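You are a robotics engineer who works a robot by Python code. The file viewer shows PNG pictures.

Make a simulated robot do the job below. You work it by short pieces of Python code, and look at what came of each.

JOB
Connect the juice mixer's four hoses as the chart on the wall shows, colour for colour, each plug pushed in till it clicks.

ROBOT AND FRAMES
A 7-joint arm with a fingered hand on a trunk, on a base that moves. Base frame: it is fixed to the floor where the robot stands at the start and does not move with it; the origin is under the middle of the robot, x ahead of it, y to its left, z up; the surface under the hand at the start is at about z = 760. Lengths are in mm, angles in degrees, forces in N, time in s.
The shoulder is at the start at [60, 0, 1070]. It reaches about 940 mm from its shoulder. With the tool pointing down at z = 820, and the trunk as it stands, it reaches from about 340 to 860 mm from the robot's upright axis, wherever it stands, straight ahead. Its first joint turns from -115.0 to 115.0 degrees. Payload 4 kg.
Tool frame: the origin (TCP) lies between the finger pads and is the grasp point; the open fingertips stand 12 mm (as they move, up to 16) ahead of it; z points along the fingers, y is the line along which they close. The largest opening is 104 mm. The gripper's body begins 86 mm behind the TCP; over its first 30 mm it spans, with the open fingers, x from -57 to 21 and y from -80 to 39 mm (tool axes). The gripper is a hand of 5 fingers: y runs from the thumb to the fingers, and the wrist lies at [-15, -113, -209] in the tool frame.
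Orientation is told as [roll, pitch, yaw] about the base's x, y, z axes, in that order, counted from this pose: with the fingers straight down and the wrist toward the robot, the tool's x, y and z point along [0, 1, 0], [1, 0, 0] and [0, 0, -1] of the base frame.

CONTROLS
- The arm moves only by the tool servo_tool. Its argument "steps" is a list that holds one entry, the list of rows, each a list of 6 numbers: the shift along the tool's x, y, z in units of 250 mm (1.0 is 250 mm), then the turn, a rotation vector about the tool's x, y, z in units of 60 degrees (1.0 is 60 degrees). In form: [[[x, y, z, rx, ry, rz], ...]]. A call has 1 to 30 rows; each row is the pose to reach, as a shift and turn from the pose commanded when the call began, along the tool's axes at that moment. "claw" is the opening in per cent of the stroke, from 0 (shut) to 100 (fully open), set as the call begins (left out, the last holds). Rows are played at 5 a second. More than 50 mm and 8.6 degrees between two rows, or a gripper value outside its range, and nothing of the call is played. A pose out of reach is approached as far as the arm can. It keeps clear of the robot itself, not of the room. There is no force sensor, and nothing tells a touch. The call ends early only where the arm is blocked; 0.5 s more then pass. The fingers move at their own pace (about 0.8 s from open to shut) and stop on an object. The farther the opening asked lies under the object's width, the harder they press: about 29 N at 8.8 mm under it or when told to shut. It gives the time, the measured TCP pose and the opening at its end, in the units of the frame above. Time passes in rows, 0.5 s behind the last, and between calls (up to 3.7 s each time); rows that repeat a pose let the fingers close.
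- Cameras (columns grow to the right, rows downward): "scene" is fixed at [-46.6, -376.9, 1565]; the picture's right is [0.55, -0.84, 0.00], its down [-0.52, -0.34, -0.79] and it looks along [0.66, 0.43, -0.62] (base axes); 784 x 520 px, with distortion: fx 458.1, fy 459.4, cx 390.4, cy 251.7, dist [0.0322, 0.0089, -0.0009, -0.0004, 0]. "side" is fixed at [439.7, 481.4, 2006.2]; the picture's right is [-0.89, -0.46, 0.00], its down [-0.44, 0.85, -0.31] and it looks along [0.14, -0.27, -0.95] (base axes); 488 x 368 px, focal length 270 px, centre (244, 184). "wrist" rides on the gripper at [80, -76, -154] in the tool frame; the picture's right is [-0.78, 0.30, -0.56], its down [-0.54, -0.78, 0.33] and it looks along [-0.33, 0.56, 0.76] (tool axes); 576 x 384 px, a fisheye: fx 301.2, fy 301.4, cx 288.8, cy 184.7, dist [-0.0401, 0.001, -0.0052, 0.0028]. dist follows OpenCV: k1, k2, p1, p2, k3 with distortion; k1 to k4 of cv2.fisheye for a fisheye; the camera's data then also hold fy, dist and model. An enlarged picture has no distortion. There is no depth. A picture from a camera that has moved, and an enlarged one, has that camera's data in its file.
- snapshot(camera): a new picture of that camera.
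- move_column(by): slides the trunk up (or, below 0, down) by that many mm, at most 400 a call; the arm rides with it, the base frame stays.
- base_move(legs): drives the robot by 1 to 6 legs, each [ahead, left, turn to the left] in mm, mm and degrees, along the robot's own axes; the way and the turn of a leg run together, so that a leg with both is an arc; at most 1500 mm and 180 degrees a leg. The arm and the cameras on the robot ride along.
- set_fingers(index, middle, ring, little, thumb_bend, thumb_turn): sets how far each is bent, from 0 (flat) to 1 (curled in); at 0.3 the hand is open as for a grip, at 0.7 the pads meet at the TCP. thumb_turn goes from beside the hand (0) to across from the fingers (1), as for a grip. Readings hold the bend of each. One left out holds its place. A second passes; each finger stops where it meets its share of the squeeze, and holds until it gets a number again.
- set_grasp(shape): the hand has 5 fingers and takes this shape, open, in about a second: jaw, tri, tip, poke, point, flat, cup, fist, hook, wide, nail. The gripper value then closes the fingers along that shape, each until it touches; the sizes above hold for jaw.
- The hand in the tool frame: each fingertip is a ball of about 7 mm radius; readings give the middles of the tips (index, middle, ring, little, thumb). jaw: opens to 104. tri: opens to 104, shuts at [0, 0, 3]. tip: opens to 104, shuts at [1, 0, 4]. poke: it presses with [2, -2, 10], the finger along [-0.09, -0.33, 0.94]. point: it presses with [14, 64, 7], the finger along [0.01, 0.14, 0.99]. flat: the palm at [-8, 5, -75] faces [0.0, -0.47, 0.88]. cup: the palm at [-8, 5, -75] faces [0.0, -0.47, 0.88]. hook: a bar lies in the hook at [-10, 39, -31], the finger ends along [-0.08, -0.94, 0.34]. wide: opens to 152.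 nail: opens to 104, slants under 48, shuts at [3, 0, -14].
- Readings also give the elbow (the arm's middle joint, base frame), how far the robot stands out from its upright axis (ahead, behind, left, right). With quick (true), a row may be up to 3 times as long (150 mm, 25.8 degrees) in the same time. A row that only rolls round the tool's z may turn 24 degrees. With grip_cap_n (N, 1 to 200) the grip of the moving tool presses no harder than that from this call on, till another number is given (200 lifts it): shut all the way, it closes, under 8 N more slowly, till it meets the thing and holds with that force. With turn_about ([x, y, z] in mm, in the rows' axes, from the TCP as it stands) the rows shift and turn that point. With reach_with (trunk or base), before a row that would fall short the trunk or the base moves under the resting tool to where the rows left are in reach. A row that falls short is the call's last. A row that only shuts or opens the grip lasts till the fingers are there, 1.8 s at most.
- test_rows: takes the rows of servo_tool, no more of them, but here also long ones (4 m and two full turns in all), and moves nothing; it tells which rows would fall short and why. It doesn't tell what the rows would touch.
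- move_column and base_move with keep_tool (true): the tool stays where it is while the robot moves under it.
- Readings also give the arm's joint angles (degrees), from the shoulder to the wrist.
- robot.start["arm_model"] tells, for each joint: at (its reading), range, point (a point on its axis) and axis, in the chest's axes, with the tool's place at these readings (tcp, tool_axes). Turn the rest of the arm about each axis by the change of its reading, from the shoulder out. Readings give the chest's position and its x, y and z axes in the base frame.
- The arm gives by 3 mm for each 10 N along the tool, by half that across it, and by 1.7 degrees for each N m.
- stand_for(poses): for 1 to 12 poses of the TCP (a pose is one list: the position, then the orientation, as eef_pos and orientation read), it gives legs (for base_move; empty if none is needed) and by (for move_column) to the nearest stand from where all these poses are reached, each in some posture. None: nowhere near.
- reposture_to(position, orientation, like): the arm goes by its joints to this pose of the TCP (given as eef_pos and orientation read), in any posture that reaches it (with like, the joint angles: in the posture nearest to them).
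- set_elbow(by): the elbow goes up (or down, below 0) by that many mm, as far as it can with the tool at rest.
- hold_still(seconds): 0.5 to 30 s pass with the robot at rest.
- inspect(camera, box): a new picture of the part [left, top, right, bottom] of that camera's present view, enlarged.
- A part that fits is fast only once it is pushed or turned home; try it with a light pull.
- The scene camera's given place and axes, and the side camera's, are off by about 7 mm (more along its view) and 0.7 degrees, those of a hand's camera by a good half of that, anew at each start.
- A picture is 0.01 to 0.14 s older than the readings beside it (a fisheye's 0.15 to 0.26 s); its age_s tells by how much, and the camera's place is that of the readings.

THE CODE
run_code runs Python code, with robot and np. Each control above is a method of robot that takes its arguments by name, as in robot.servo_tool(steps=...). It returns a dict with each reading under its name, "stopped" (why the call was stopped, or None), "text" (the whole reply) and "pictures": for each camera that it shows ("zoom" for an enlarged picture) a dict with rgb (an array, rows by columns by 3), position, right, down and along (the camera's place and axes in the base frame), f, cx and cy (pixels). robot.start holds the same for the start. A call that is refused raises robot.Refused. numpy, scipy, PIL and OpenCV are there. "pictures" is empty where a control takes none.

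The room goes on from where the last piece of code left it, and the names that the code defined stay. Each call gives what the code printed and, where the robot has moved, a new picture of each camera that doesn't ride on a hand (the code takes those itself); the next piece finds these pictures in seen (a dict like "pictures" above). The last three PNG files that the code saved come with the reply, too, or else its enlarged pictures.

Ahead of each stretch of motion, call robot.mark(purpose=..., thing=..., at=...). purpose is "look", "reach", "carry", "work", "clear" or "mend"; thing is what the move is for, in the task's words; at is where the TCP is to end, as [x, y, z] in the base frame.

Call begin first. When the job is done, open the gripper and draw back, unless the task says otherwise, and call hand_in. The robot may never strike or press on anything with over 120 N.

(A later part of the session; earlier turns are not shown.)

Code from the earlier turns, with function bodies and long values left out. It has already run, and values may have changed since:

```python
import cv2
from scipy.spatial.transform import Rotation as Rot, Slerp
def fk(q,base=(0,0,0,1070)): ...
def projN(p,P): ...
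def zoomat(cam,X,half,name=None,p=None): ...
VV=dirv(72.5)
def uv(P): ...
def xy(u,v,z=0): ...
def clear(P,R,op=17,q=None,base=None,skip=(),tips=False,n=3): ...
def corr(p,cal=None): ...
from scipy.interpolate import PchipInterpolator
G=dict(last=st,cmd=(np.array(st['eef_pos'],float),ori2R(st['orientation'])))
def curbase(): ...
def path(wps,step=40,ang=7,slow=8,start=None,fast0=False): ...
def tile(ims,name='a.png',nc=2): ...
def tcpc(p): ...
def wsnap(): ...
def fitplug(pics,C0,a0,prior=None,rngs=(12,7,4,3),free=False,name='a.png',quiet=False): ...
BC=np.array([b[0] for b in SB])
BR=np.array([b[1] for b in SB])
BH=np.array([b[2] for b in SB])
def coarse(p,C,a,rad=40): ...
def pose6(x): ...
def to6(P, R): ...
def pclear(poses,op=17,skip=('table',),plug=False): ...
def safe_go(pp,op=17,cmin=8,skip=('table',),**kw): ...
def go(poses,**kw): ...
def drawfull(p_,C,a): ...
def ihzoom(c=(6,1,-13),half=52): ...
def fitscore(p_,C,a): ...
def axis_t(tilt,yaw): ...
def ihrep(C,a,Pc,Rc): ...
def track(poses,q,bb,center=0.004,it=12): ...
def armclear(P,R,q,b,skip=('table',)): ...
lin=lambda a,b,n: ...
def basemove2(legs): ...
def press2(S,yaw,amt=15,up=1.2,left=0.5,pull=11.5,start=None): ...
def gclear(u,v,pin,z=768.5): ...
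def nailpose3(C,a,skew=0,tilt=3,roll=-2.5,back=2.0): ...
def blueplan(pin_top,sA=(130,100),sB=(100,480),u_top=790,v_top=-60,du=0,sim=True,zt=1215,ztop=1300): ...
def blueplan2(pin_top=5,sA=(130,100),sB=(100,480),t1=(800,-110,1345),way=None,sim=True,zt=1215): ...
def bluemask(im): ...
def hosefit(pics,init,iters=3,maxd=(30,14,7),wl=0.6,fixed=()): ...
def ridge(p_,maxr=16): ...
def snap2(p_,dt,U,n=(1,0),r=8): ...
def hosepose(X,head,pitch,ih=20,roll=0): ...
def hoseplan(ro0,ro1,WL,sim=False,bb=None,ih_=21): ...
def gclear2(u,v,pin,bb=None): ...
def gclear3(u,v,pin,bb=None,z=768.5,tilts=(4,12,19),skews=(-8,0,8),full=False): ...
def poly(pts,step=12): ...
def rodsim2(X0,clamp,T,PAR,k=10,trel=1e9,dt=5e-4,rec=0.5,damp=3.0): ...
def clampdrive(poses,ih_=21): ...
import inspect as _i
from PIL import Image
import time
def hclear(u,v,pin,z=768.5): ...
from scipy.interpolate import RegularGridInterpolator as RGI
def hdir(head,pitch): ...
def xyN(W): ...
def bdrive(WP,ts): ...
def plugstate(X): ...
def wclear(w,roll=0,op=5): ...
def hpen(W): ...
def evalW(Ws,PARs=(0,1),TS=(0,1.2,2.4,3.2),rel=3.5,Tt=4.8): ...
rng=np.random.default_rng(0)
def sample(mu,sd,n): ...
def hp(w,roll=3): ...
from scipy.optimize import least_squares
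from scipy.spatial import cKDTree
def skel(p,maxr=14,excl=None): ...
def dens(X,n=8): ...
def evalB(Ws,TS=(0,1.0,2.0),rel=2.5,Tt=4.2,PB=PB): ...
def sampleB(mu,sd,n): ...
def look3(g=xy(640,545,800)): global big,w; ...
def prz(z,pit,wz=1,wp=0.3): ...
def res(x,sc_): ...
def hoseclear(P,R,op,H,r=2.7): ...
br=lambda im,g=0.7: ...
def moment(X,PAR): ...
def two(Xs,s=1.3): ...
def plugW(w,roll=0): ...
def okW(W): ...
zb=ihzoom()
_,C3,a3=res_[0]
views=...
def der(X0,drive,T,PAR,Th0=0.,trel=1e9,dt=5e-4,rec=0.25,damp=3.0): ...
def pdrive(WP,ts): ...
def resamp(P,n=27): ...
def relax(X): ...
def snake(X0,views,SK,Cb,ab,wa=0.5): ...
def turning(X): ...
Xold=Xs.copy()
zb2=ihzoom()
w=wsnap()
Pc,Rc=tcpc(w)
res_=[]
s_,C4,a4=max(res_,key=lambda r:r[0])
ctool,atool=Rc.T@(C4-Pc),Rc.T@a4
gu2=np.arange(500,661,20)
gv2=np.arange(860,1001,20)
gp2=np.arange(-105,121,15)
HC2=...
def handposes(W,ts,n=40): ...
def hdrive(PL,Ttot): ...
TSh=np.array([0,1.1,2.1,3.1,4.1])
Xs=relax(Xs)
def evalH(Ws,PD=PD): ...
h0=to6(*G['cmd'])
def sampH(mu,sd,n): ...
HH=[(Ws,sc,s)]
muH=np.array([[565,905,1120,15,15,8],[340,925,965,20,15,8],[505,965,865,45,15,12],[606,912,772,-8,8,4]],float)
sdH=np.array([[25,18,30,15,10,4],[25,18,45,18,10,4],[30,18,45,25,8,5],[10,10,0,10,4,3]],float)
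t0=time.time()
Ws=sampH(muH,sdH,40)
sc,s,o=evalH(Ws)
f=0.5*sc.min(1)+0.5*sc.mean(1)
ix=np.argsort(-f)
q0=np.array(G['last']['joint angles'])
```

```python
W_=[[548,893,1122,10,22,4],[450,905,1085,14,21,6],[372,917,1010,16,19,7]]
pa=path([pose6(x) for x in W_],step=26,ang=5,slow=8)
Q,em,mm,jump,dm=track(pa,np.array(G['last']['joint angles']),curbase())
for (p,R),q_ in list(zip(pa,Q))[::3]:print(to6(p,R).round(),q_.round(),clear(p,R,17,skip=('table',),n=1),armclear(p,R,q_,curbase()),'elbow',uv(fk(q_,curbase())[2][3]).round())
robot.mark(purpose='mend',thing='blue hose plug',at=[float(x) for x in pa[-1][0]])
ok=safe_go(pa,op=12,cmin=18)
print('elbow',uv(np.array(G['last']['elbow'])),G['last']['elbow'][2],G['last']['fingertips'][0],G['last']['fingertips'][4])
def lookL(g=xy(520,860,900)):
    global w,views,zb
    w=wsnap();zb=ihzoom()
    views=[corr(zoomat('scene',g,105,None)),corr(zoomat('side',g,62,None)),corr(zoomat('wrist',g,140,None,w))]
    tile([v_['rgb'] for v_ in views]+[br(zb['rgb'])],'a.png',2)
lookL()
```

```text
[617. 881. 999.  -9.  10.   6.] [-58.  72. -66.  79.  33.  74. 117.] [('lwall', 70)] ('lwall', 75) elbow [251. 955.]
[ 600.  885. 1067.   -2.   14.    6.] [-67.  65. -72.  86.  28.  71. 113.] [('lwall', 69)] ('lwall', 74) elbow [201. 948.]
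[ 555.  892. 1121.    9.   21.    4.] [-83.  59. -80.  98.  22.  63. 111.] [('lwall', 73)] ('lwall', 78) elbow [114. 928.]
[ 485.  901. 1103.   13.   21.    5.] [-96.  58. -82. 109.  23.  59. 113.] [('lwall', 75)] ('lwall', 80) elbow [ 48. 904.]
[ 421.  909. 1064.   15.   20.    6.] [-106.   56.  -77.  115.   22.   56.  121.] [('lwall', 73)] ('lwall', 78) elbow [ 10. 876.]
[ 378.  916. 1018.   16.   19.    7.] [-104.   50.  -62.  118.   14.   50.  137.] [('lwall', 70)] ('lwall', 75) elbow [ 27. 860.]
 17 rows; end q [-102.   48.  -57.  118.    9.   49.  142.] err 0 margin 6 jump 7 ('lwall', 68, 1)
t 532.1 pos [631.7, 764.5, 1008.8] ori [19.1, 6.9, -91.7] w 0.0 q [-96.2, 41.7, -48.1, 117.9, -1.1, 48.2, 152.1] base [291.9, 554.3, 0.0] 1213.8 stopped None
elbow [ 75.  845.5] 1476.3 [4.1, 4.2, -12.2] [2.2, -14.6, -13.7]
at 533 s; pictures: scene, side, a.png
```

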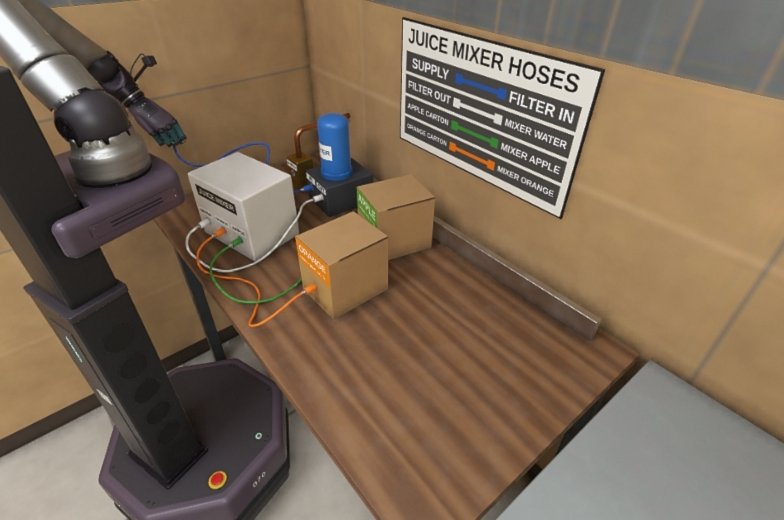

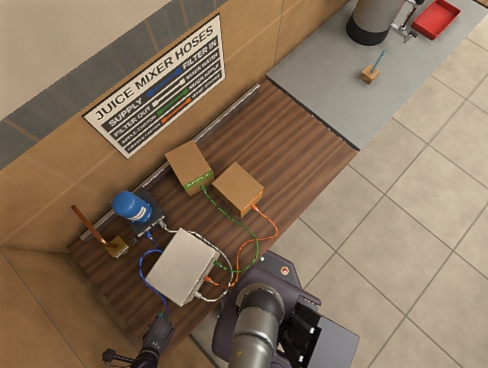

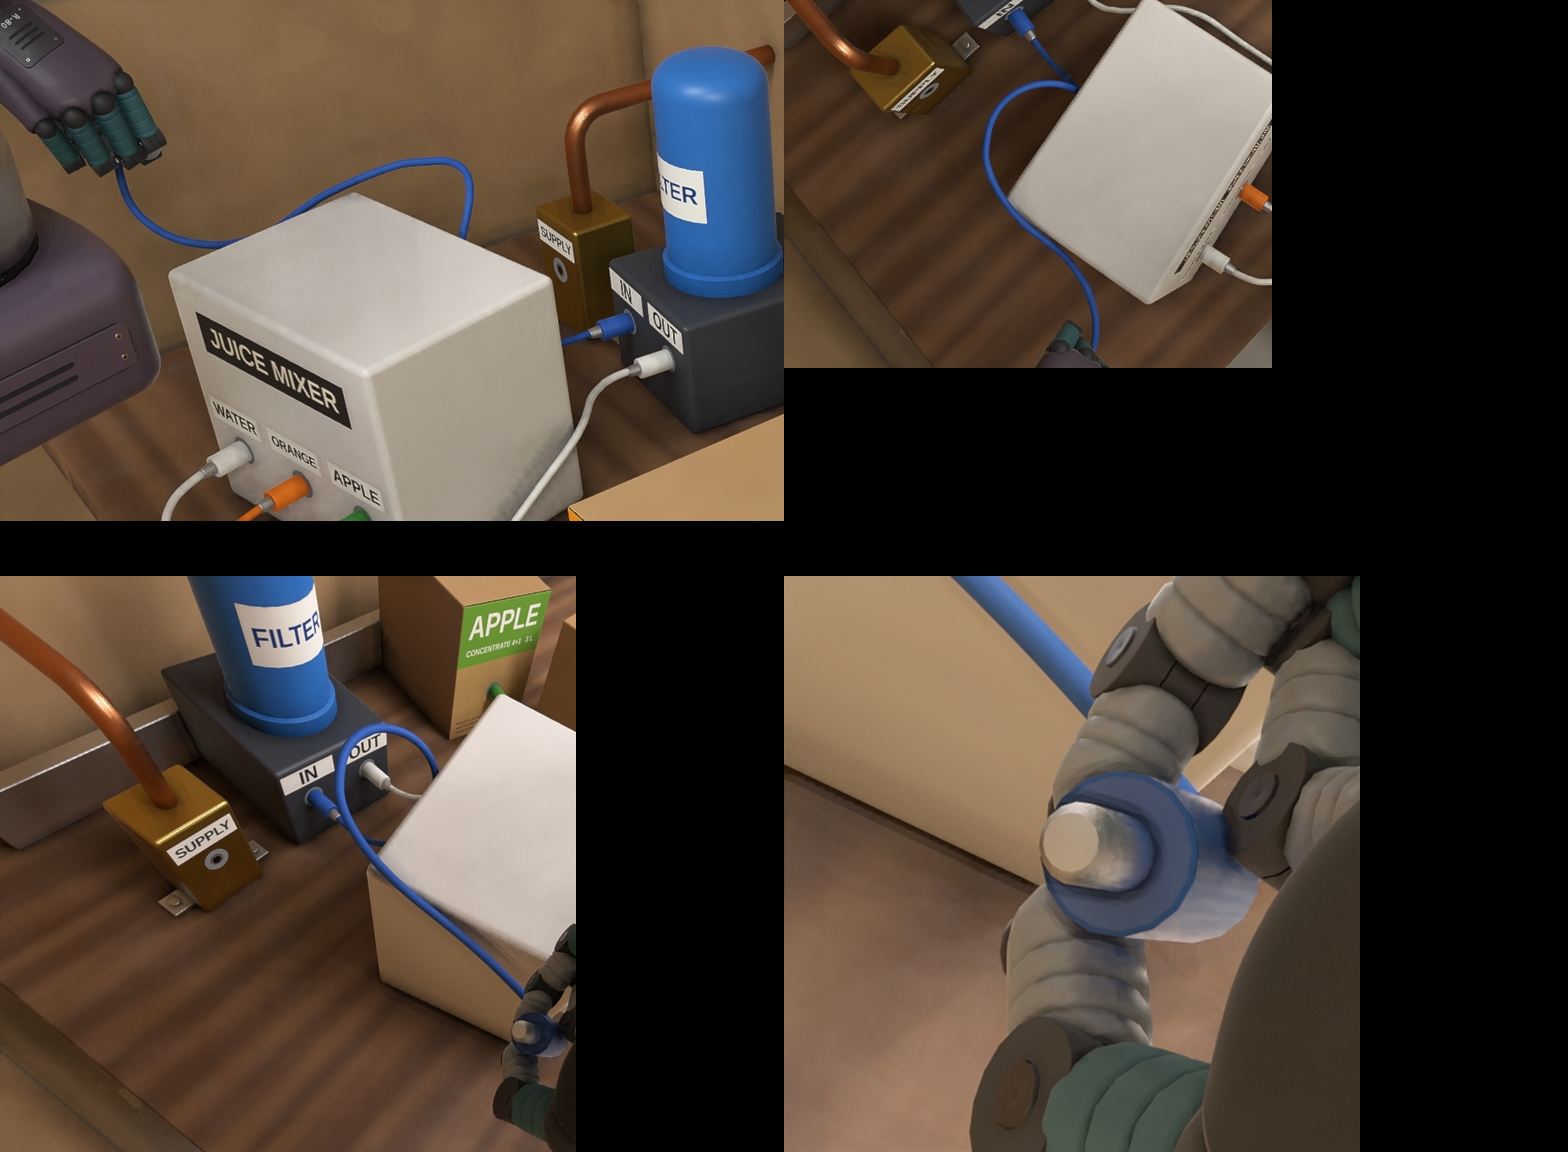

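```python
Pc,Rc=tcpc(w);res_=[]
for t_ in (-45,-36):
    for y_ in (-28,-18):
        a_=Rc@axis_t(t_,y_);C_,a_=fitplug([zb],coarse(zb,Pc+Rc@ctool,a_,40),a_,prior=lambda C,a:[(Rc[:,0]@(C-Pc)-1.5)/3.0],name=None,rngs=(14,8,5,3),quiet=True);res_.append((fitscore(zb,C_,a_),C_,a_))
s_,C5,a5=max(res_,key=lambda r:r[0]);print(s_,end=' ');ihrep(C5,a5,Pc,Rc)
PC=np.array([[ei,400,mu_,gj] for ei in (0.8e6,1.5e6,3e6,6e6) for gj in (0.4,0.7,1.0,1.6) for mu_ in (0.4,0.9)])
PL=[pose6(h0)]+pa;Tt=len(pa)*0.2
TH0=np.radians(np.repeat([0.,60.],len(PC)));PC=np.vstack([PC,PC])
oc,THc=der2(Xs,hdrive([PL]*len(PC),Tt),Tt+1.5,PC,Th0=TH0)
SK=[skel(p,m_) for p,m_ in zip(views,(8,5,7))]
SK[0]=SK[0][SK[0][:,0]<585];SK[2]=SK[2][(SK[2][:,1]>145)&(SK[2][:,1]<420)&(SK[2][:,0]>338)]
def mism(X):
    D=dens(X,10);r=[]
    for p,S in zip(views,SK):
        d,i=cKDTree(projN(p,D)).query(S);r.append((d*np.linalg.norm(D[i]-p['position'],axis=1)/p['f']).mean())
    return np.mean(r)
mm_=np.array([mism(X) for X in oc[-1]]);ix=np.argsort(mm_)
for i in ix[:14]:print(PC[i],np.degrees(TH0[i]).round(),mm_[i].round(1),THc[-1,i].round())
Xr,ims=snake(oc[-1,ix[0]].copy(),views,SK,C5,a5)
for im,p in zip(ims,views):
    for q_ in projN(p,oc[-1,ix[0]]):cv2.circle(im,(int(q_[0]),int(q_[1])),2,(255,255,0),-1)
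tile(ims+[br(drawfull(zb,C5,a5))],'a.png',2)
```

```text
69 tool c [  2.   -4.1 -23.5] tilt -38.7 yaw -26.4 tip [ 21.4 -16.4 -39.1]
[1500000.      400.        0.4       1.6] 60.0 27.3 220.0
[800000.     400.       0.4      1.6] 0.0 28.4 165.0
[1500000.      400.        0.4       1.6] 0.0 28.5 166.0
[800000.     400.       0.4      1. ] 0.0 28.9 171.0
[800000.     400.       0.4      0.7] 0.0 29.2 175.0
[800000.     400.       0.4      0.4] 0.0 29.4 178.0
[1500000.      400.        0.4       1. ] 60.0 30.6 231.0
[3000000.      400.        0.4       1.6] 60.0 30.7 229.0
[800000.     400.       0.9      1.6] 0.0 31.3 163.0
[6000000.      400.        0.4       1.6] 60.0 31.3 229.0
[1500000.      400.        0.4       1. ] 0.0 31.8 176.0
[3000000.      400.        0.9       1.6] 60.0 32.1 229.0
[1500000.      400.        0.4       0.7] 60.0 32.2 237.0
[6000000.      400.        0.9       1.6] 60.0 32.2 227.0
[(376, 928, 1051), (365, 916, 1030), (355, 904, 1006), (355, 889, 981), (371, 875, 961), (398, 866, 950), (429, 862, 950), (460, 864, 956), (489, 867, 964), (518, 864, 971), (545, 855, 977), (565, 836, 983), (575, 811, 987), (571, 785, 984), (560, 767, 970), (547, 758, 950), (537, 757, 927), (529, 761, 903), (527, 768, 879), (529, 777, 856), (539, 784, 834), (556, 788, 816), (579, 787, 807), (603, 783, 810), (627, 780, 817), (651, 780, 820), (676, 777, 820)] [25. 30. 29. 29. 30. 31. 31. 31. 30. 29. 28. 27. 26. 26. 25. 25. 25. 25.
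 25. 25. 25. 24. 25. 25. 25. 25.]
at 533 s; pictures: a.png
```

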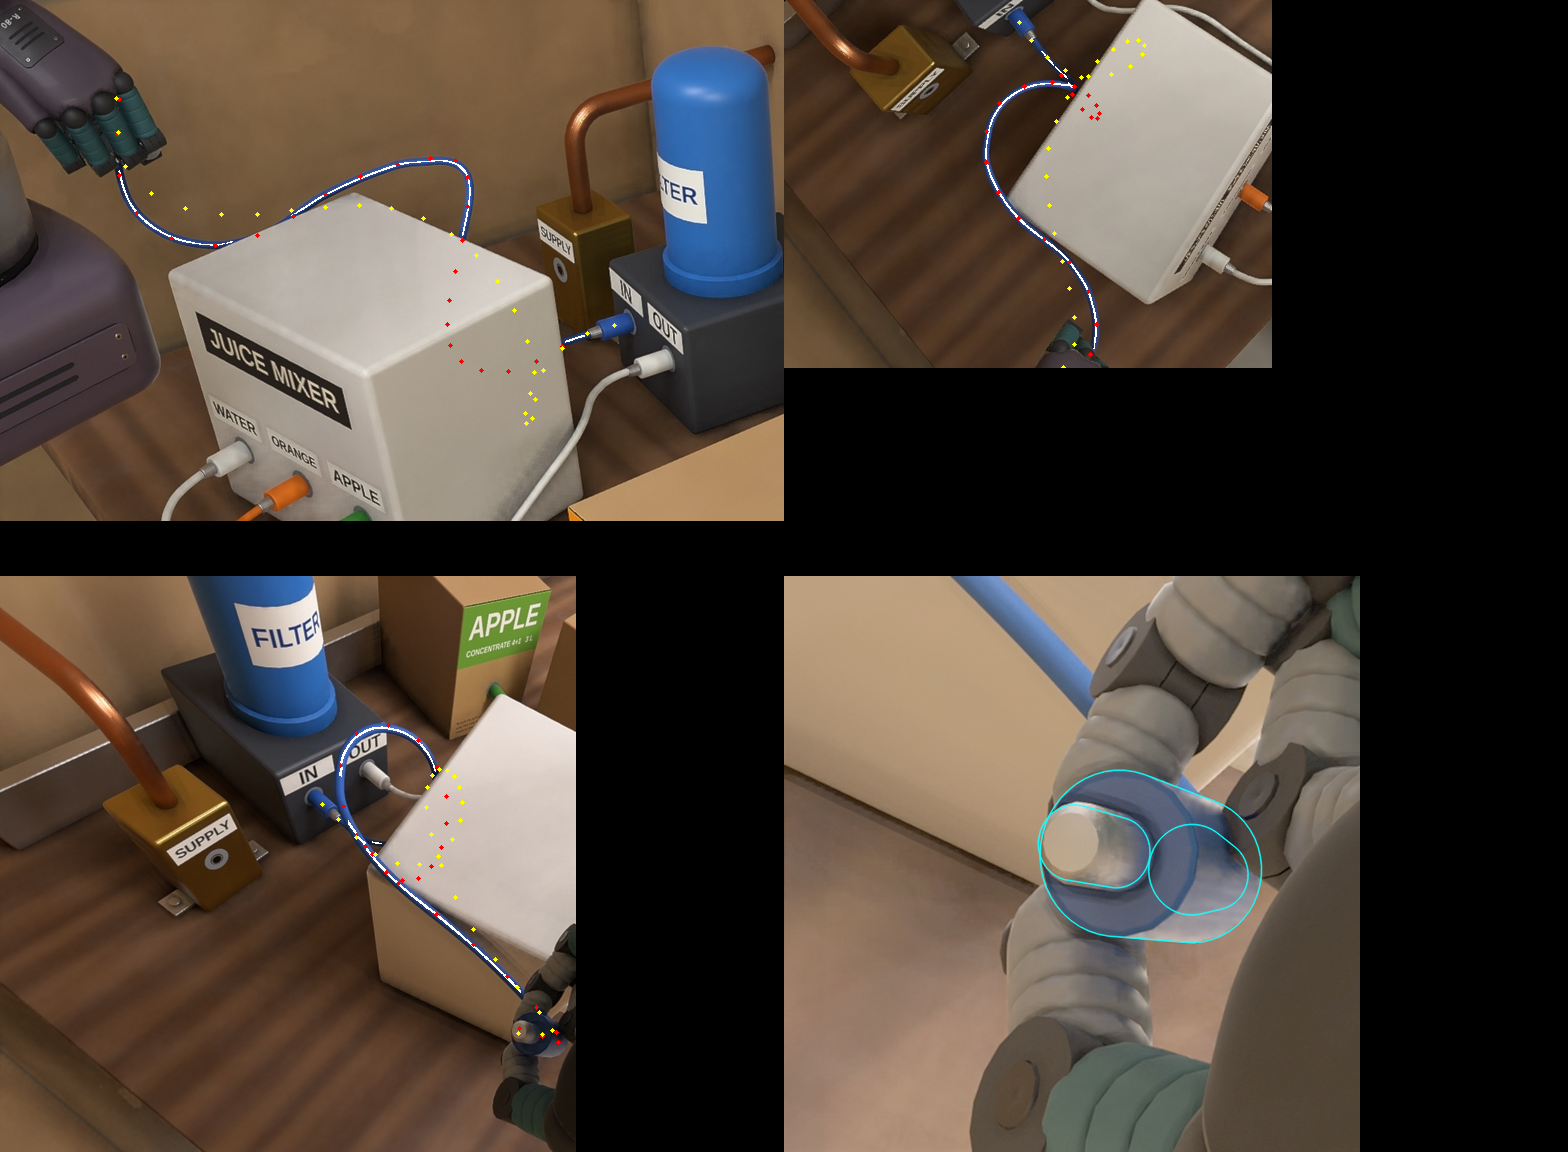

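```python
g0=np.array([(int(uv(p)[0]),int(uv(p)[1]),int(p[2])) for p in Xr[:15]]+[(552,760,950),(545,762,915),(546,770,880),(560,779,848),(590,783,826),(626,780,820),(651,780,820),(676,777,820)],float)
X0=resamp(xyN(g0));X0[-2:]=Xs[-2:];X0[0]=C5+a5*25;X0[1]=C5
Xr,ims=snake(X0,views,SK,C5,a5);Xf=relax(Xr)
ctool,atool=Rc.T@(C5-Pc),Rc.T@a5;h1=to6(*G['cmd'])
PC=np.array([[ei,400,mu_,gj] for ei in (1.5e6,3e6,6e6,12e6) for gj in (0.7,1.2,2.0) for mu_ in (0.8,) for th in range(7)]);TH0=np.radians(np.tile([-60,0,60,110,160,220,300.],12))
oc,THc=der2(Xf,hdrive([[G['cmd']]*2]*len(PC),1),1.5,PC,Th0=TH0,damp=8)
mm_=np.array([mism(X) for X in oc[-1]]);ix=np.argsort(mm_)
for i in ix[:16]:print(PC[i],np.degrees(TH0[i]).round(),mm_[i].round(1),THc[-1,i].round())
print(mm_.reshape(4,3,7).min(2).round(1))
for im,p in zip(ims,views):
    for q_ in projN(p,oc[-1,ix[0]]):cv2.circle(im,(int(q_[0]),int(q_[1])),2,(255,255,0),-1)
tile(ims,'a.png',2)
```

```text
[(376, 928, 1051), (365, 917, 1031), (355, 905, 1010), (353, 893, 988), (363, 880, 969), (381, 871, 955), (405, 864, 949), (430, 862, 949), (455, 863, 954), (479, 867, 961), (504, 867, 967), (529, 862, 972), (551, 851, 978), (568, 832, 983), (575, 808, 987), (571, 784, 983), (559, 767, 970), (548, 758, 949), (542, 755, 925), (543, 757, 901), (550, 762, 877), (563, 768, 857), (581, 774, 840), (602, 778, 828), (626, 780, 822), (651, 780, 820), (676, 777, 820)] [25. 26. 26. 25. 25. 25. 25. 25. 26. 26. 26. 26. 26. 25. 25. 25. 25. 25.
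 25. 25. 25. 25. 25. 25. 25. 25.]
<string>:22: RuntimeWarning: overflow encountered in cast
<string>:22: RuntimeWarning: overflow encountered in subtract
<string>:22: RuntimeWarning: invalid value encountered in subtract
<string>:17: RuntimeWarning: divide by zero encountered in divide
<string>:17: RuntimeWarning: invalid value encountered in divide
numpy/_core/_methods.py:51: RuntimeWarning: invalid value encountered in reduce
  return umr_sum(a, axis, dtype, out, keepdims, initial, where)
Traceback (most recent call last):
  File "code291", line 8, in <module>
    mm_=np.array([mism(X) for X in oc[-1]]);ix=np.argsort(mm_)
                  ~~~~^^^
  File "code290", line 16, in mism
    d,i=cKDTree(projN(p,D)).query(S);r.append((d*np.linalg.norm(D[i]-p['position'],axis=1)/p['f']).mean())
        ~~~~~~~^^^^^^^^^^^^
ValueError: data must be finite, check for nan or inf values
at 533 s; pictures: none, as the robot has not moved
```

```python
mm_=np.array([mism(X) if np.isfinite(X).all() and abs(X).max()<5000 else 99 for X in oc[-1]]);ix=np.argsort(mm_)
for i in ix[:16]:print(PC[i],np.degrees(TH0[i]).round(),mm_[i].round(1),THc[-1,i].round())
print(mm_.reshape(12,7).round(0))
for im,p in zip(ims,views):
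    for q_ in projN(p,oc[-1,ix[0]]):cv2.circle(im,(int(q_[0]),int(q_[1])),2,(255,255,0),-1)
tile(ims,'a.png',2)
```

```text
[3000000.      400.        0.8       1.2] -60.0 16.5 -68.0
[3000000.      400.        0.8       2. ] 0.0 18.1 -17.0
[3000000.      400.        0.8       0.7] -60.0 18.1 -75.0
[3000000.      400.        0.8       1.2] 0.0 18.2 -18.0
[6000000.      400.        0.8       2. ] 0.0 18.2 -11.0
[3000000.      400.        0.8       2. ] -60.0 18.3 -60.0
[6000000.      400.        0.8       0.7] -60.0 18.3 -56.0
[3000000.      400.        0.8       0.7] 0.0 18.3 -18.0
[6000000.      400.        0.8       1.2] 0.0 18.4 -12.0
[6000000.      400.        0.8       0.7] 0.0 18.4 -12.0
[6000000.      400.        0.8       0.7] 60.0 18.7 46.0
[6000000.      400.        0.8       1.2] -60.0 18.7 -56.0
[6000000.      400.        0.8       2. ] -60.0 19.0 -53.0
[1500000.      400.        0.8       2. ] -60.0 20.0 -78.0
[6000000.      400.        0.8       2. ] 60.0 20.4 42.0
[1500000.      400.        0.8       1.2] -60.0 24.7 -83.0
[[26. 27. 29. 37. 38. 38. 40.]
 [25. 27. 37. 39. 39. 44. 45.]
 [20. 27. 38. 39. 45. 46. 60.]
 [18. 18. 30. 30. 30. 31. 72.]
 [17. 18. 30. 27. 72. 71. 70.]
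 [18. 18. 30. 71. 68. 60. 53.]
 [18. 18. 19. 27. 72. 71. 71.]
 [19. 18. 26. 71. 70. 68. 61.]
 [19. 18. 20. 68. 61. 55. 45.]
 [99. 99. 99. 99. 99. 99. 99.]
 [99. 99. 99. 99. 99. 99. 99.]
 [99. 99. 99. 99. 99. 99. 99.]]
at 533 s; pictures: a.png
```

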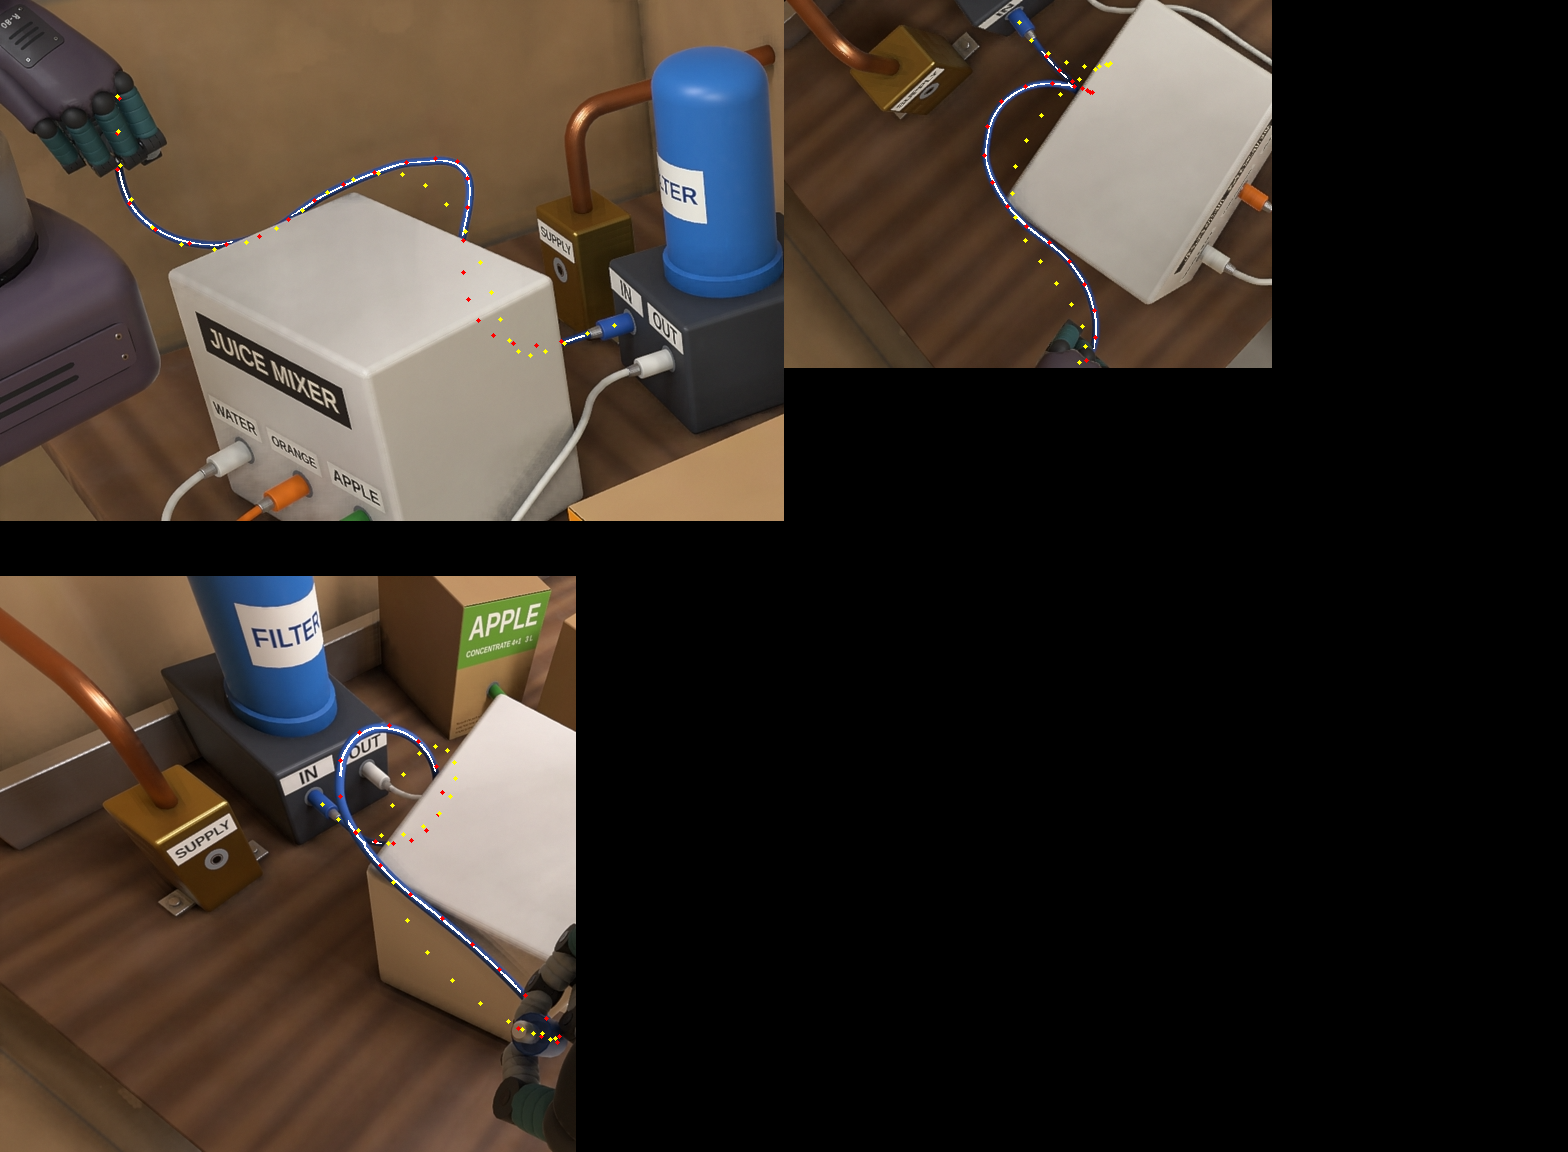

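```python
src=_i.getsource(der).replace("if s%5==0:\n            Y=","if s%10==0:\n            Y=").replace("Y=np.empty((B,2*N-1,3))","Y=np.empty((B,2*N-1,3),np.float32)").replace("dn=np.sqrt((D*D).sum(3))","dn=np.sqrt(np.einsum('bijk,bijk->bij',D,D))").replace("fy=(D*(np.maximum(0,14-dn)*far/dn)[...,None]).sum(2)*6e5","fy=np.einsum('bijk,bij->bik',D,np.maximum(0,14-dn)*far/dn)*2.5e5").replace('def der(','def der3(')
src=src.replace("    thr=PAR","    kf=3e6*9810/l**3;cy=(PAR[:,4]*625/3e6)[:,None,None];cf=np.zeros((B,N-2,3));MM=[]\n    thr=PAR")
src=src.replace("        F=np.zeros_like(X)","        tt=u0+u1;tt/=np.sqrt((tt*tt).sum(2,keepdims=True));cf+=(dv[:,1:]-dv[:,:-1])*dt;cf-=tt*(cf*tt).sum(2,keepdims=True);cf*=np.minimum(1,cy/(np.sqrt((cf*cf).sum(2,keepdims=True))+1e-9));c=c+kf*cf\n        F=np.zeros_like(X)")
exec(src)
Xprev=Xs.copy()
PC=np.array([[ei,400,0.6,gj,mf] for ei in (0.5e6,1e6,1.8e6) for gj in (0.5,1.0,2.0) for mf in (3e3,7e3,12e3,20e3) for th in (0,1)]);TH0=np.radians(np.tile([-40,30.],36))
ct_,at_=ctool,atool;ctool,atool=(np.array([1.9,-4,-23]),axis_t(-37.5,-28))
oc,THc=der3(Xprev,hdrive([PL]*len(PC),Tt),Tt+1.2,PC,Th0=TH0);ctool,atool=ct_,at_
mm_=np.array([np.linalg.norm(X-Xf,axis=1).mean() if np.isfinite(X).all() else 99 for X in oc[-1]]);ix=np.argsort(mm_)
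for i in ix[:14]:print(PC[i],np.degrees(TH0[i]).round(),mm_[i].round(1),THc[-1,i].round())
print(mm_.reshape(9,8).round(0))
Image.fromarray(two([Xf]+list(oc[-1,ix[:3]]),1.2)).save('a.png')
```

```text
[1800000.      400.        0.6       0.5   20000. ] -40.0 17.8 96.0
[1800000.      400.        0.6       0.5   12000. ] -40.0 20.7 98.0
[1800000.      400.        0.6       0.5   12000. ] 30.0 22.7 167.0
[1800000.      400.        0.6       1.    12000. ] -40.0 23.5 96.0
[1800000.      400.        0.6       0.5    7000. ] -40.0 25.7 100.0
[1800000.      400.        0.6       1.     7000. ] -40.0 28.7 97.0
[1800000.      400.        0.6       0.5    7000. ] 30.0 29.6 167.0
[1800000.      400.        0.6       2.     7000. ] -40.0 34.9 96.0
[500000.     400.       0.6      2.    7000. ] 30.0 35.3 34.0
[500000.     400.       0.6      2.   12000. ] -40.0 42.2 -86.0
[500000.     400.       0.6      1.   12000. ] -40.0 42.4 -88.0
[500000.     400.       0.6      0.5  12000. ] -40.0 42.4 -87.0
[500000.     400.       0.6      0.5  12000. ] 30.0 42.5 -24.0
[500000.     400.       0.6      2.   20000. ] -40.0 42.6 -91.0
[[124. 126.  73.  74.  42.  42.  43.  43.]
 [126. 127.  71.  71.  42.  43.  43.  43.]
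 [126. 125.  68.  35.  42.  43.  43.  46.]
 [125. 125. 125. 125. 119. 118. 120.  44.]
 [125. 125. 125. 123. 114. 112. 118.  44.]
 [124. 123. 114. 101.  99.  45.  44.  45.]
 [ 47.  57.  26.  30.  21.  23.  18. 122.]
 [124.  58.  29.  47.  24. 119. 120. 115.]
 [122.  54.  35. 110. 111.  97. 109.  47.]]
at 533 s; pictures: a.png
```

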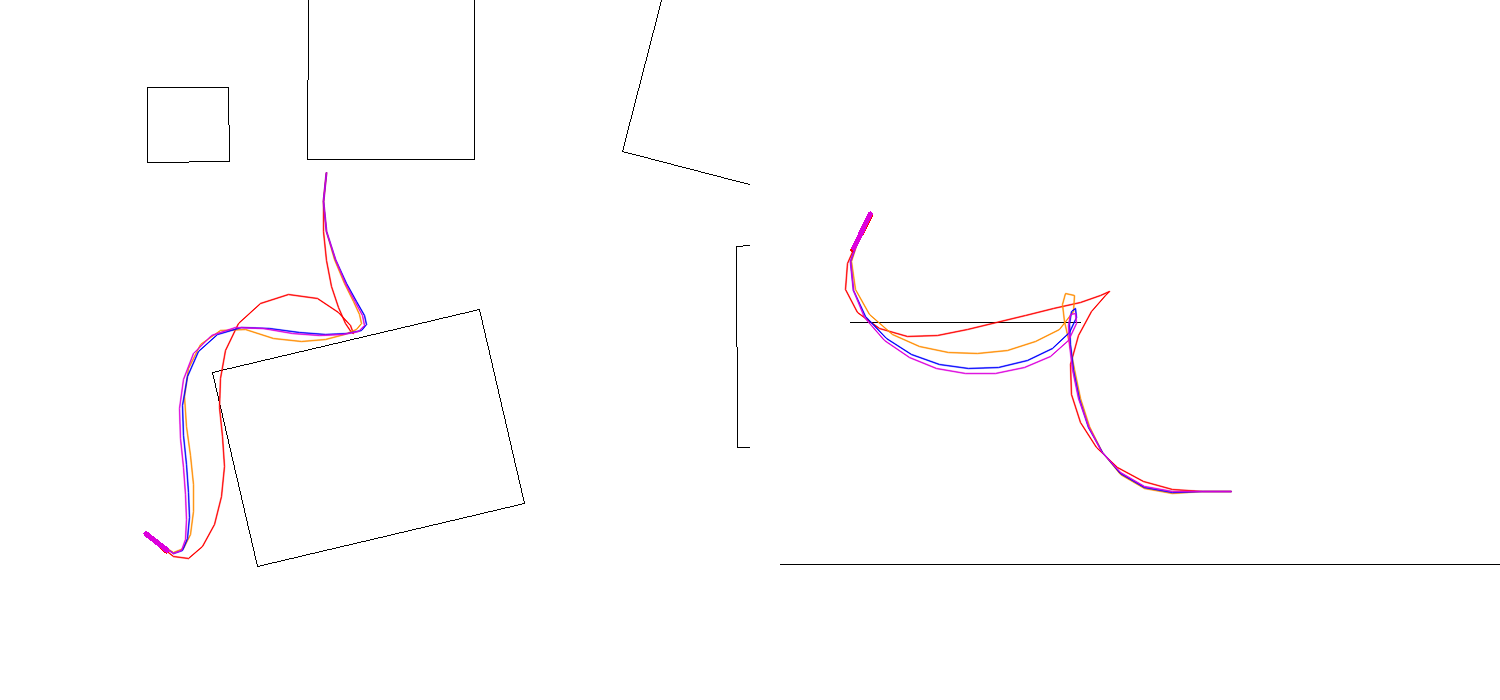

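```python
PE=np.array([[1.8e6,400,0.6,0.5,14e3],[3e6,550,0.7,0.6,9e3],[2e6,400,0.8,1.0,6e3]]);THE=np.radians([160,110,90.])
TS2=np.array([0,1.1,2.2,3.3])
def evalE(Ws,X0,TS=TS2,PE=PE,THE=THE):
    n=len(Ws);k=len(PE);PP=np.tile(PE,(n,1));PL=[handposes(W,TS) for W in Ws]
    o,TH=der3(X0,hdrive([p_ for p_ in PL for _ in range(k)],TS[-1]),TS[-1]+1.4,PP,Th0=np.tile(THE,n),trel=TS[-1]+0.3)
    s=plugstate(o[-1]);W2=np.stack([s,np.tile([661,893,820.6,0,2.],(n*k,1))],1)
    o2,_=der3(o[-1],pdrive(W2,np.array([0,0.7])),1.0,PP,Th0=np.radians(TH[-1]));Ml,Mu=moment(o2[-1],PP)
    g=np.minimum(HC2(s[:,[0,1,3]]),22);sc=g-0.8*abs(Ml)-0.5*np.maximum(0,-Mu)-0.2*np.maximum(0,Mu)-0.12*abs(s[:,3])-np.maximum(0,s[:,2]-774)*2
    return sc.reshape(n,k),np.c_[s[:,[0,1,3]],g,Ml,Mu].reshape(n,k,6),o
def sampE(h,mu,sd,n,TS=TS2):
    out=[]
    while len(out)<n:
        W=np.vstack([h,mu+sd*rng.standard_normal(mu.shape)])
        if pclear(handposes(W,TS,24),op=20).min()>=22:out.append(W)
    return np.array(out)
muE=np.array([[430,950,900,25,15,9],[520,945,820,10,10,12],[615,905,774,-15,5,4]],float)
sdE=np.array([[50,28,55,30,12,5],[40,30,35,28,10,6],[12,14,0,14,8,3]],float)
t0=time.time();Ws=sampE(h1,muE,sdE,40);sc,s,o=evalE(Ws,Xf);HE=[(Ws,sc,s)];print(time.time()-t0)
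f=0.5*sc.min(1)+0.5*sc.mean(1);ix=np.argsort(-f);print('median',np.median(f))
for i in ix[:14]:print(Ws[i,1:,:5].round().astype(int).tolist(),round(f[i]),s[i].round().astype(int).tolist())
Image.fromarray(np.vstack([np.hstack([two(o[-1,i*3:i*3+3],1.0)[100:560,:520] for i in rr]) for rr in (ix[:3],ix[3:6],ix[19:22])])).save('a.png')
```

```text
121.1779956817627
median 6.48751307285608
[[440, 961, 925, 4, 15], [578, 1001, 805, 27, 12], [609, 915, 774, -1, 3]] 13 [[609, 907, 0, 22, 0, -12], [603, 907, 3, 22, -4, -11], [606, 909, 2, 22, -2, -12]]
[[317, 970, 861, 87, 17], [559, 960, 822, -11, 18], [619, 918, 774, 5, 12]] 12 [[611, 911, 1, 22, 0, -13], [610, 908, -8, 20, 3, -13], [613, 908, 0, 22, 0, -12]]
[[382, 980, 839, 49, 24], [513, 969, 812, 26, 18], [599, 926, 774, 5, 6]] 12 [[595, 915, 12, 22, -3, -11], [598, 915, 6, 22, -3, -10], [595, 916, 3, 19, -2, -12]]
[[398, 936, 941, -5, 2], [519, 980, 785, 6, -7], [624, 899, 774, -25, 19]] 12 [[614, 899, 1, 22, -3, -12], [613, 895, 1, 22, -7, -11], [617, 895, -1, 22, -3, -11]]
[[349, 925, 908, 5, 26], [491, 970, 780, 8, 10], [609, 922, 774, -2, 3]] 12 [[598, 915, 6, 22, -3, -10], [602, 914, -1, 20, -1, -13], [604, 917, 10, 22, -5, -12]]
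[[334, 998, 830, 43, 32], [538, 955, 787, -18, 13], [637, 913, 774, -18, 12]] 11 [[627, 911, -3, 22, 3, -13], [628, 908, -10, 21, 4, -14], [633, 909, 2, 22, 0, -15]]
[[417, 955, 912, 30, 23], [530, 968, 814, 9, 3], [621, 924, 774, 0, -3]] 11 [[620, 912, 9, 22, -4, -18], [614, 917, 1, 22, 0, -11], [619, 916, 7, 22, -2, -12]]
[[431, 1004, 846, 43, 24], [536, 983, 874, 36, 20], [620, 916, 774, -9, -2]] 11 [[617, 903, -3, 22, -2, -19], [617, 908, -1, 22, -3, -15], [620, 905, -5, 22, 4, -12]]
[[354, 926, 850, 31, 31], [507, 959, 840, -34, 0], [627, 911, 774, -16, 8]] 11 [[623, 905, 6, 22, -6, -14], [617, 904, -3, 22, 0, -13], [625, 906, 11, 22, -7, -11]]
[[444, 987, 872, 44, 22], [518, 972, 844, -6, 20], [638, 908, 774, -23, 8]] 10 [[631, 899, -7, 22, 2, -12], [630, 903, -13, 22, 6, -13], [632, 903, -7, 22, 4, -12]]
[[345, 919, 934, 35, 3], [529, 964, 826, 9, 20], [602, 922, 774, -1, -2]] 10 [[602, 908, 4, 22, -4, -18], [600, 912, -1, 21, -2, -13], [599, 914, 10, 22, -5, -11]]
[[417, 934, 895, 21, 13], [560, 959, 767, -8, 0], [629, 888, 774, -10, 14]] 10 [[620, 887, -3, 22, -3, -14], [620, 885, 0, 22, -9, -13], [625, 886, -2, 22, -3, -12]]
[[359, 937, 920, 40, 2], [533, 963, 827, -11, 1], [616, 918, 774, -8, -2]] 9 [[614, 909, 6, 22, -5, -18], [614, 911, 1, 22, -3, -13], [612, 910, 9, 22, -5, -11]]
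[[384, 955, 910, 40, 26], [567, 964, 809, 16, 19], [601, 899, 774, 6, 1]] 9 [[601, 893, 5, 22, -5, -11], [594, 892, -4, 18, -5, -13], [598, 892, 0, 21, -3, -11]]
at 533 s; pictures: a.png
```

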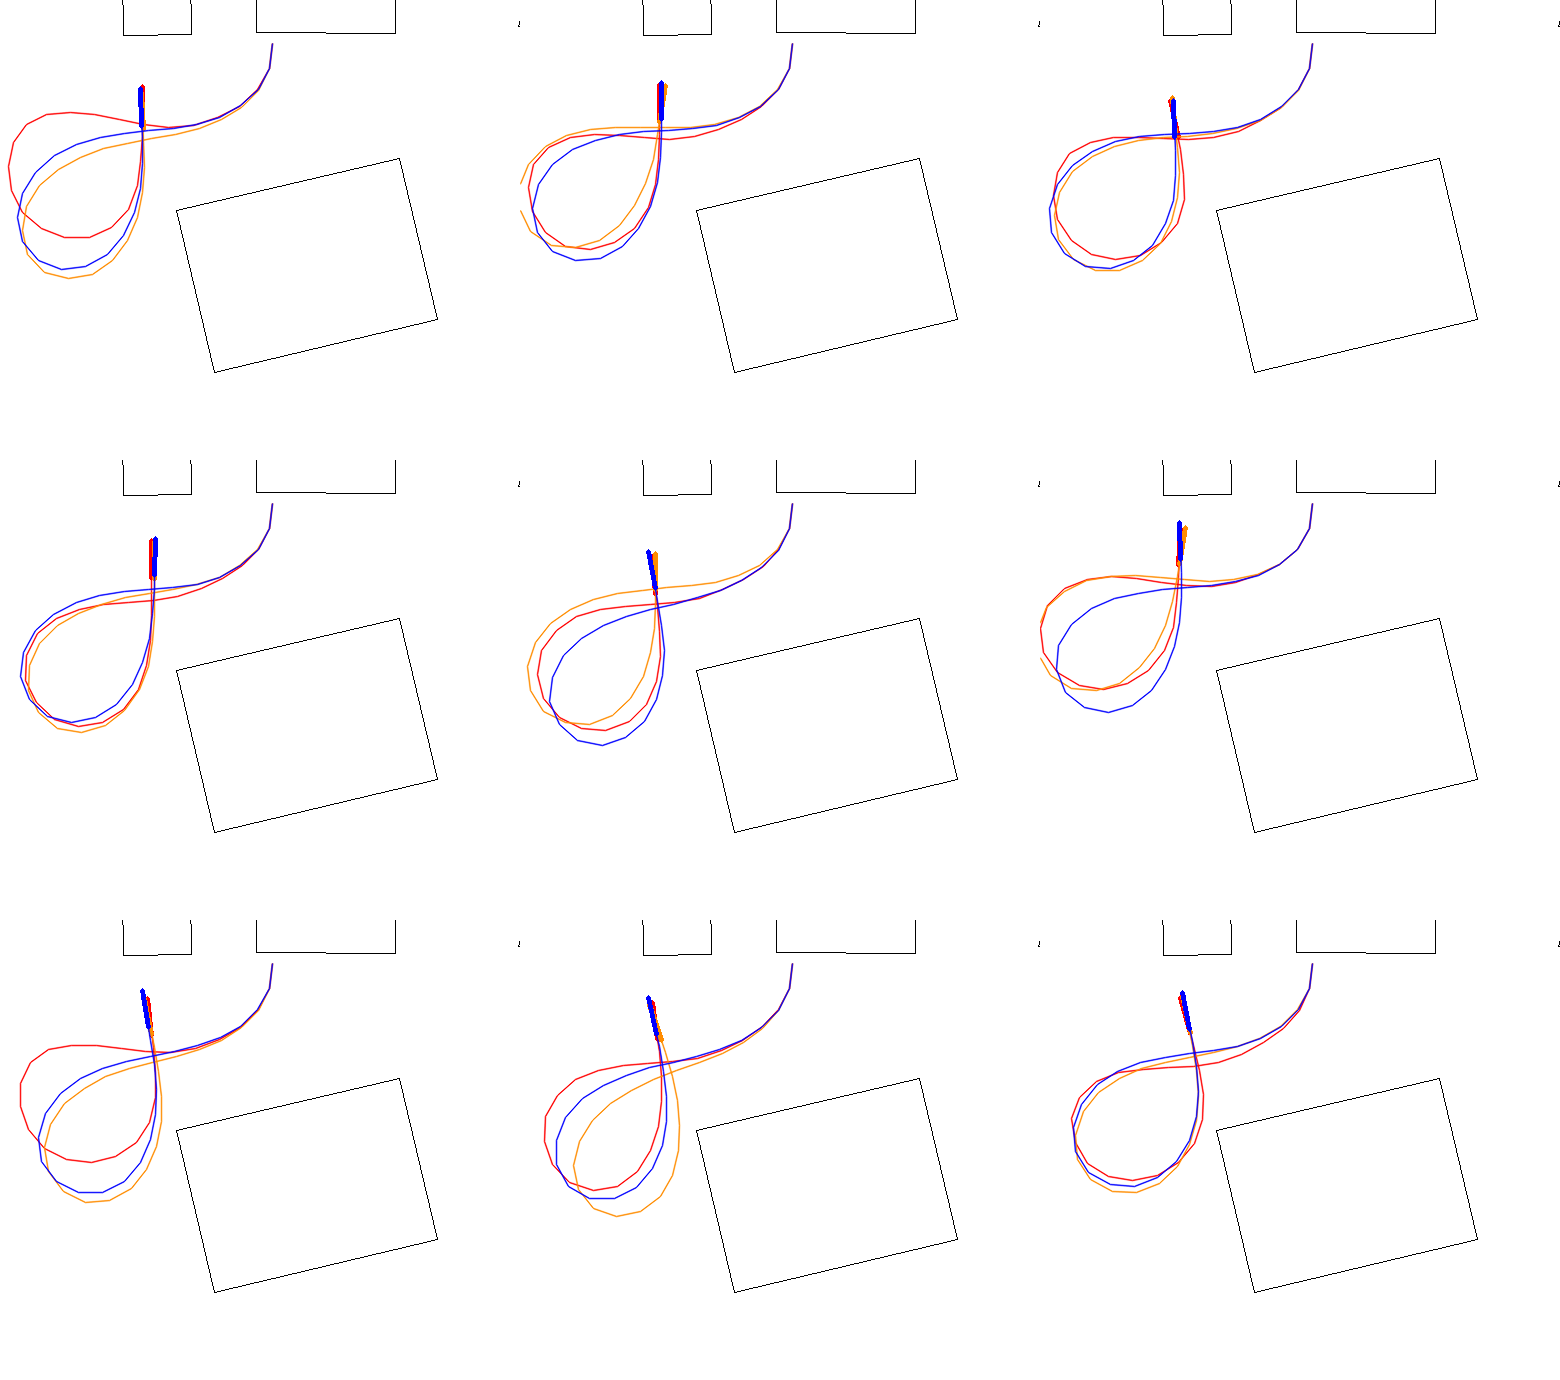

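```python
W_=[[395,950,915,24,19,10],[470,968,860,18,15,14],[540,960,838,6,10,14]]
pa=path([pose6(x) for x in W_],step=24,ang=5,slow=8)
pb=path([pose6([600,930,822,-8,6,8]),pose6([638,908,776,-15,5,4])],step=18,ang=5,slow=5,start=pa[-1])
Q,em,mm,jump,dm=track(pa+pb,np.array(G['last']['joint angles']),curbase())
for (p,R),q_ in list(zip(pa+pb,Q))[::3]:print(to6(p,R).round(),q_.round(),clear(p,R,17,skip=('table',),n=2),armclear(p,R,q_,curbase()),'elbow',uv(fk(q_,curbase())[2][3]).round())
robot.mark(purpose='mend',thing='blue hose plug',at=[float(x) for x in pb[-1][0]])
ok=safe_go(pa,op=12,cmin=18)
print('elbow',uv(np.array(G['last']['elbow'])),G['last']['elbow'][2],G['last']['fingertips'][0],G['last']['fingertips'][4])
lookL(xy(560,880,830))
```

```text
[ 372.  921. 1000.   17.   19.    7.] [-95.  43. -47. 118.  -1.  46. 151.] [('mixer', 64), ('lwall', 68)] ('lwall', 73) elbow [ 75. 855.]
[382. 942. 942.  21.  19.   9.] [-90.  52. -41. 115.   3.  37. 149.] [('mixer', 42), ('lwall', 61)] ('lwall', 65) elbow [ 86. 896.]
[420. 957. 890.  22.  17.  12.] [-79.  60. -36. 109.   6.  30. 143.] [('mixer', 44), ('lwall', 54)] ('lwall', 59) elbow [133. 933.]
[477. 969. 857.  17.  14.  14.] [-66.  65. -32.  98.   9.  33. 138.] [('lwall', 40), ('mixer', 43)] ('lwall', 45) elbow [203. 948.]
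[531. 962. 840.   8.  11.  14.] [-56.  70. -31.  87.  12.  41. 135.] [('mixer', 30), ('lwall', 34)] ('lwall', 38) elbow [261. 948.]
[559. 951. 836.   2.   9.  12.] [-52.  72. -32.  80.  13.  48. 135.] [('mixer', 27), ('lwall', 33)] ('lwall', 38) elbow [287. 945.]
[601. 929. 821.  -8.   6.   8.] [-44.  80. -34.  66.  15.  61. 138.] [('lwall', 32), ('mixer', 35)] ('lwall', 36) elbow [332. 936.]
[631. 913. 790. -13.   5.   5.] [-38.  88. -35.  53.  16.  69. 141.] [('lwall', 36), ('pipe', 38)] ('lwall', 41) elbow [365. 923.]
 14 rows; end q [-55.  70. -31.  85.  13.  43. 135.] err 0 margin 17 jump 5 ('mixer', 28, 13)
t 536.2 pos [803.1, 754.7, 837.5] ori [10.0, 14.2, -101.6] w 0.0 q [-53.3, 69.2, -29.1, 85.4, 9.5, 42.0, 137.1] base [291.9, 554.3, 0.0] 1214.6 stopped None
elbow [279.2 939.3] 1337.1 [4.1, 4.2, -12.2] [2.9, -14.9, -13.2]
at 537 s; pictures: scene, side, a.png
```

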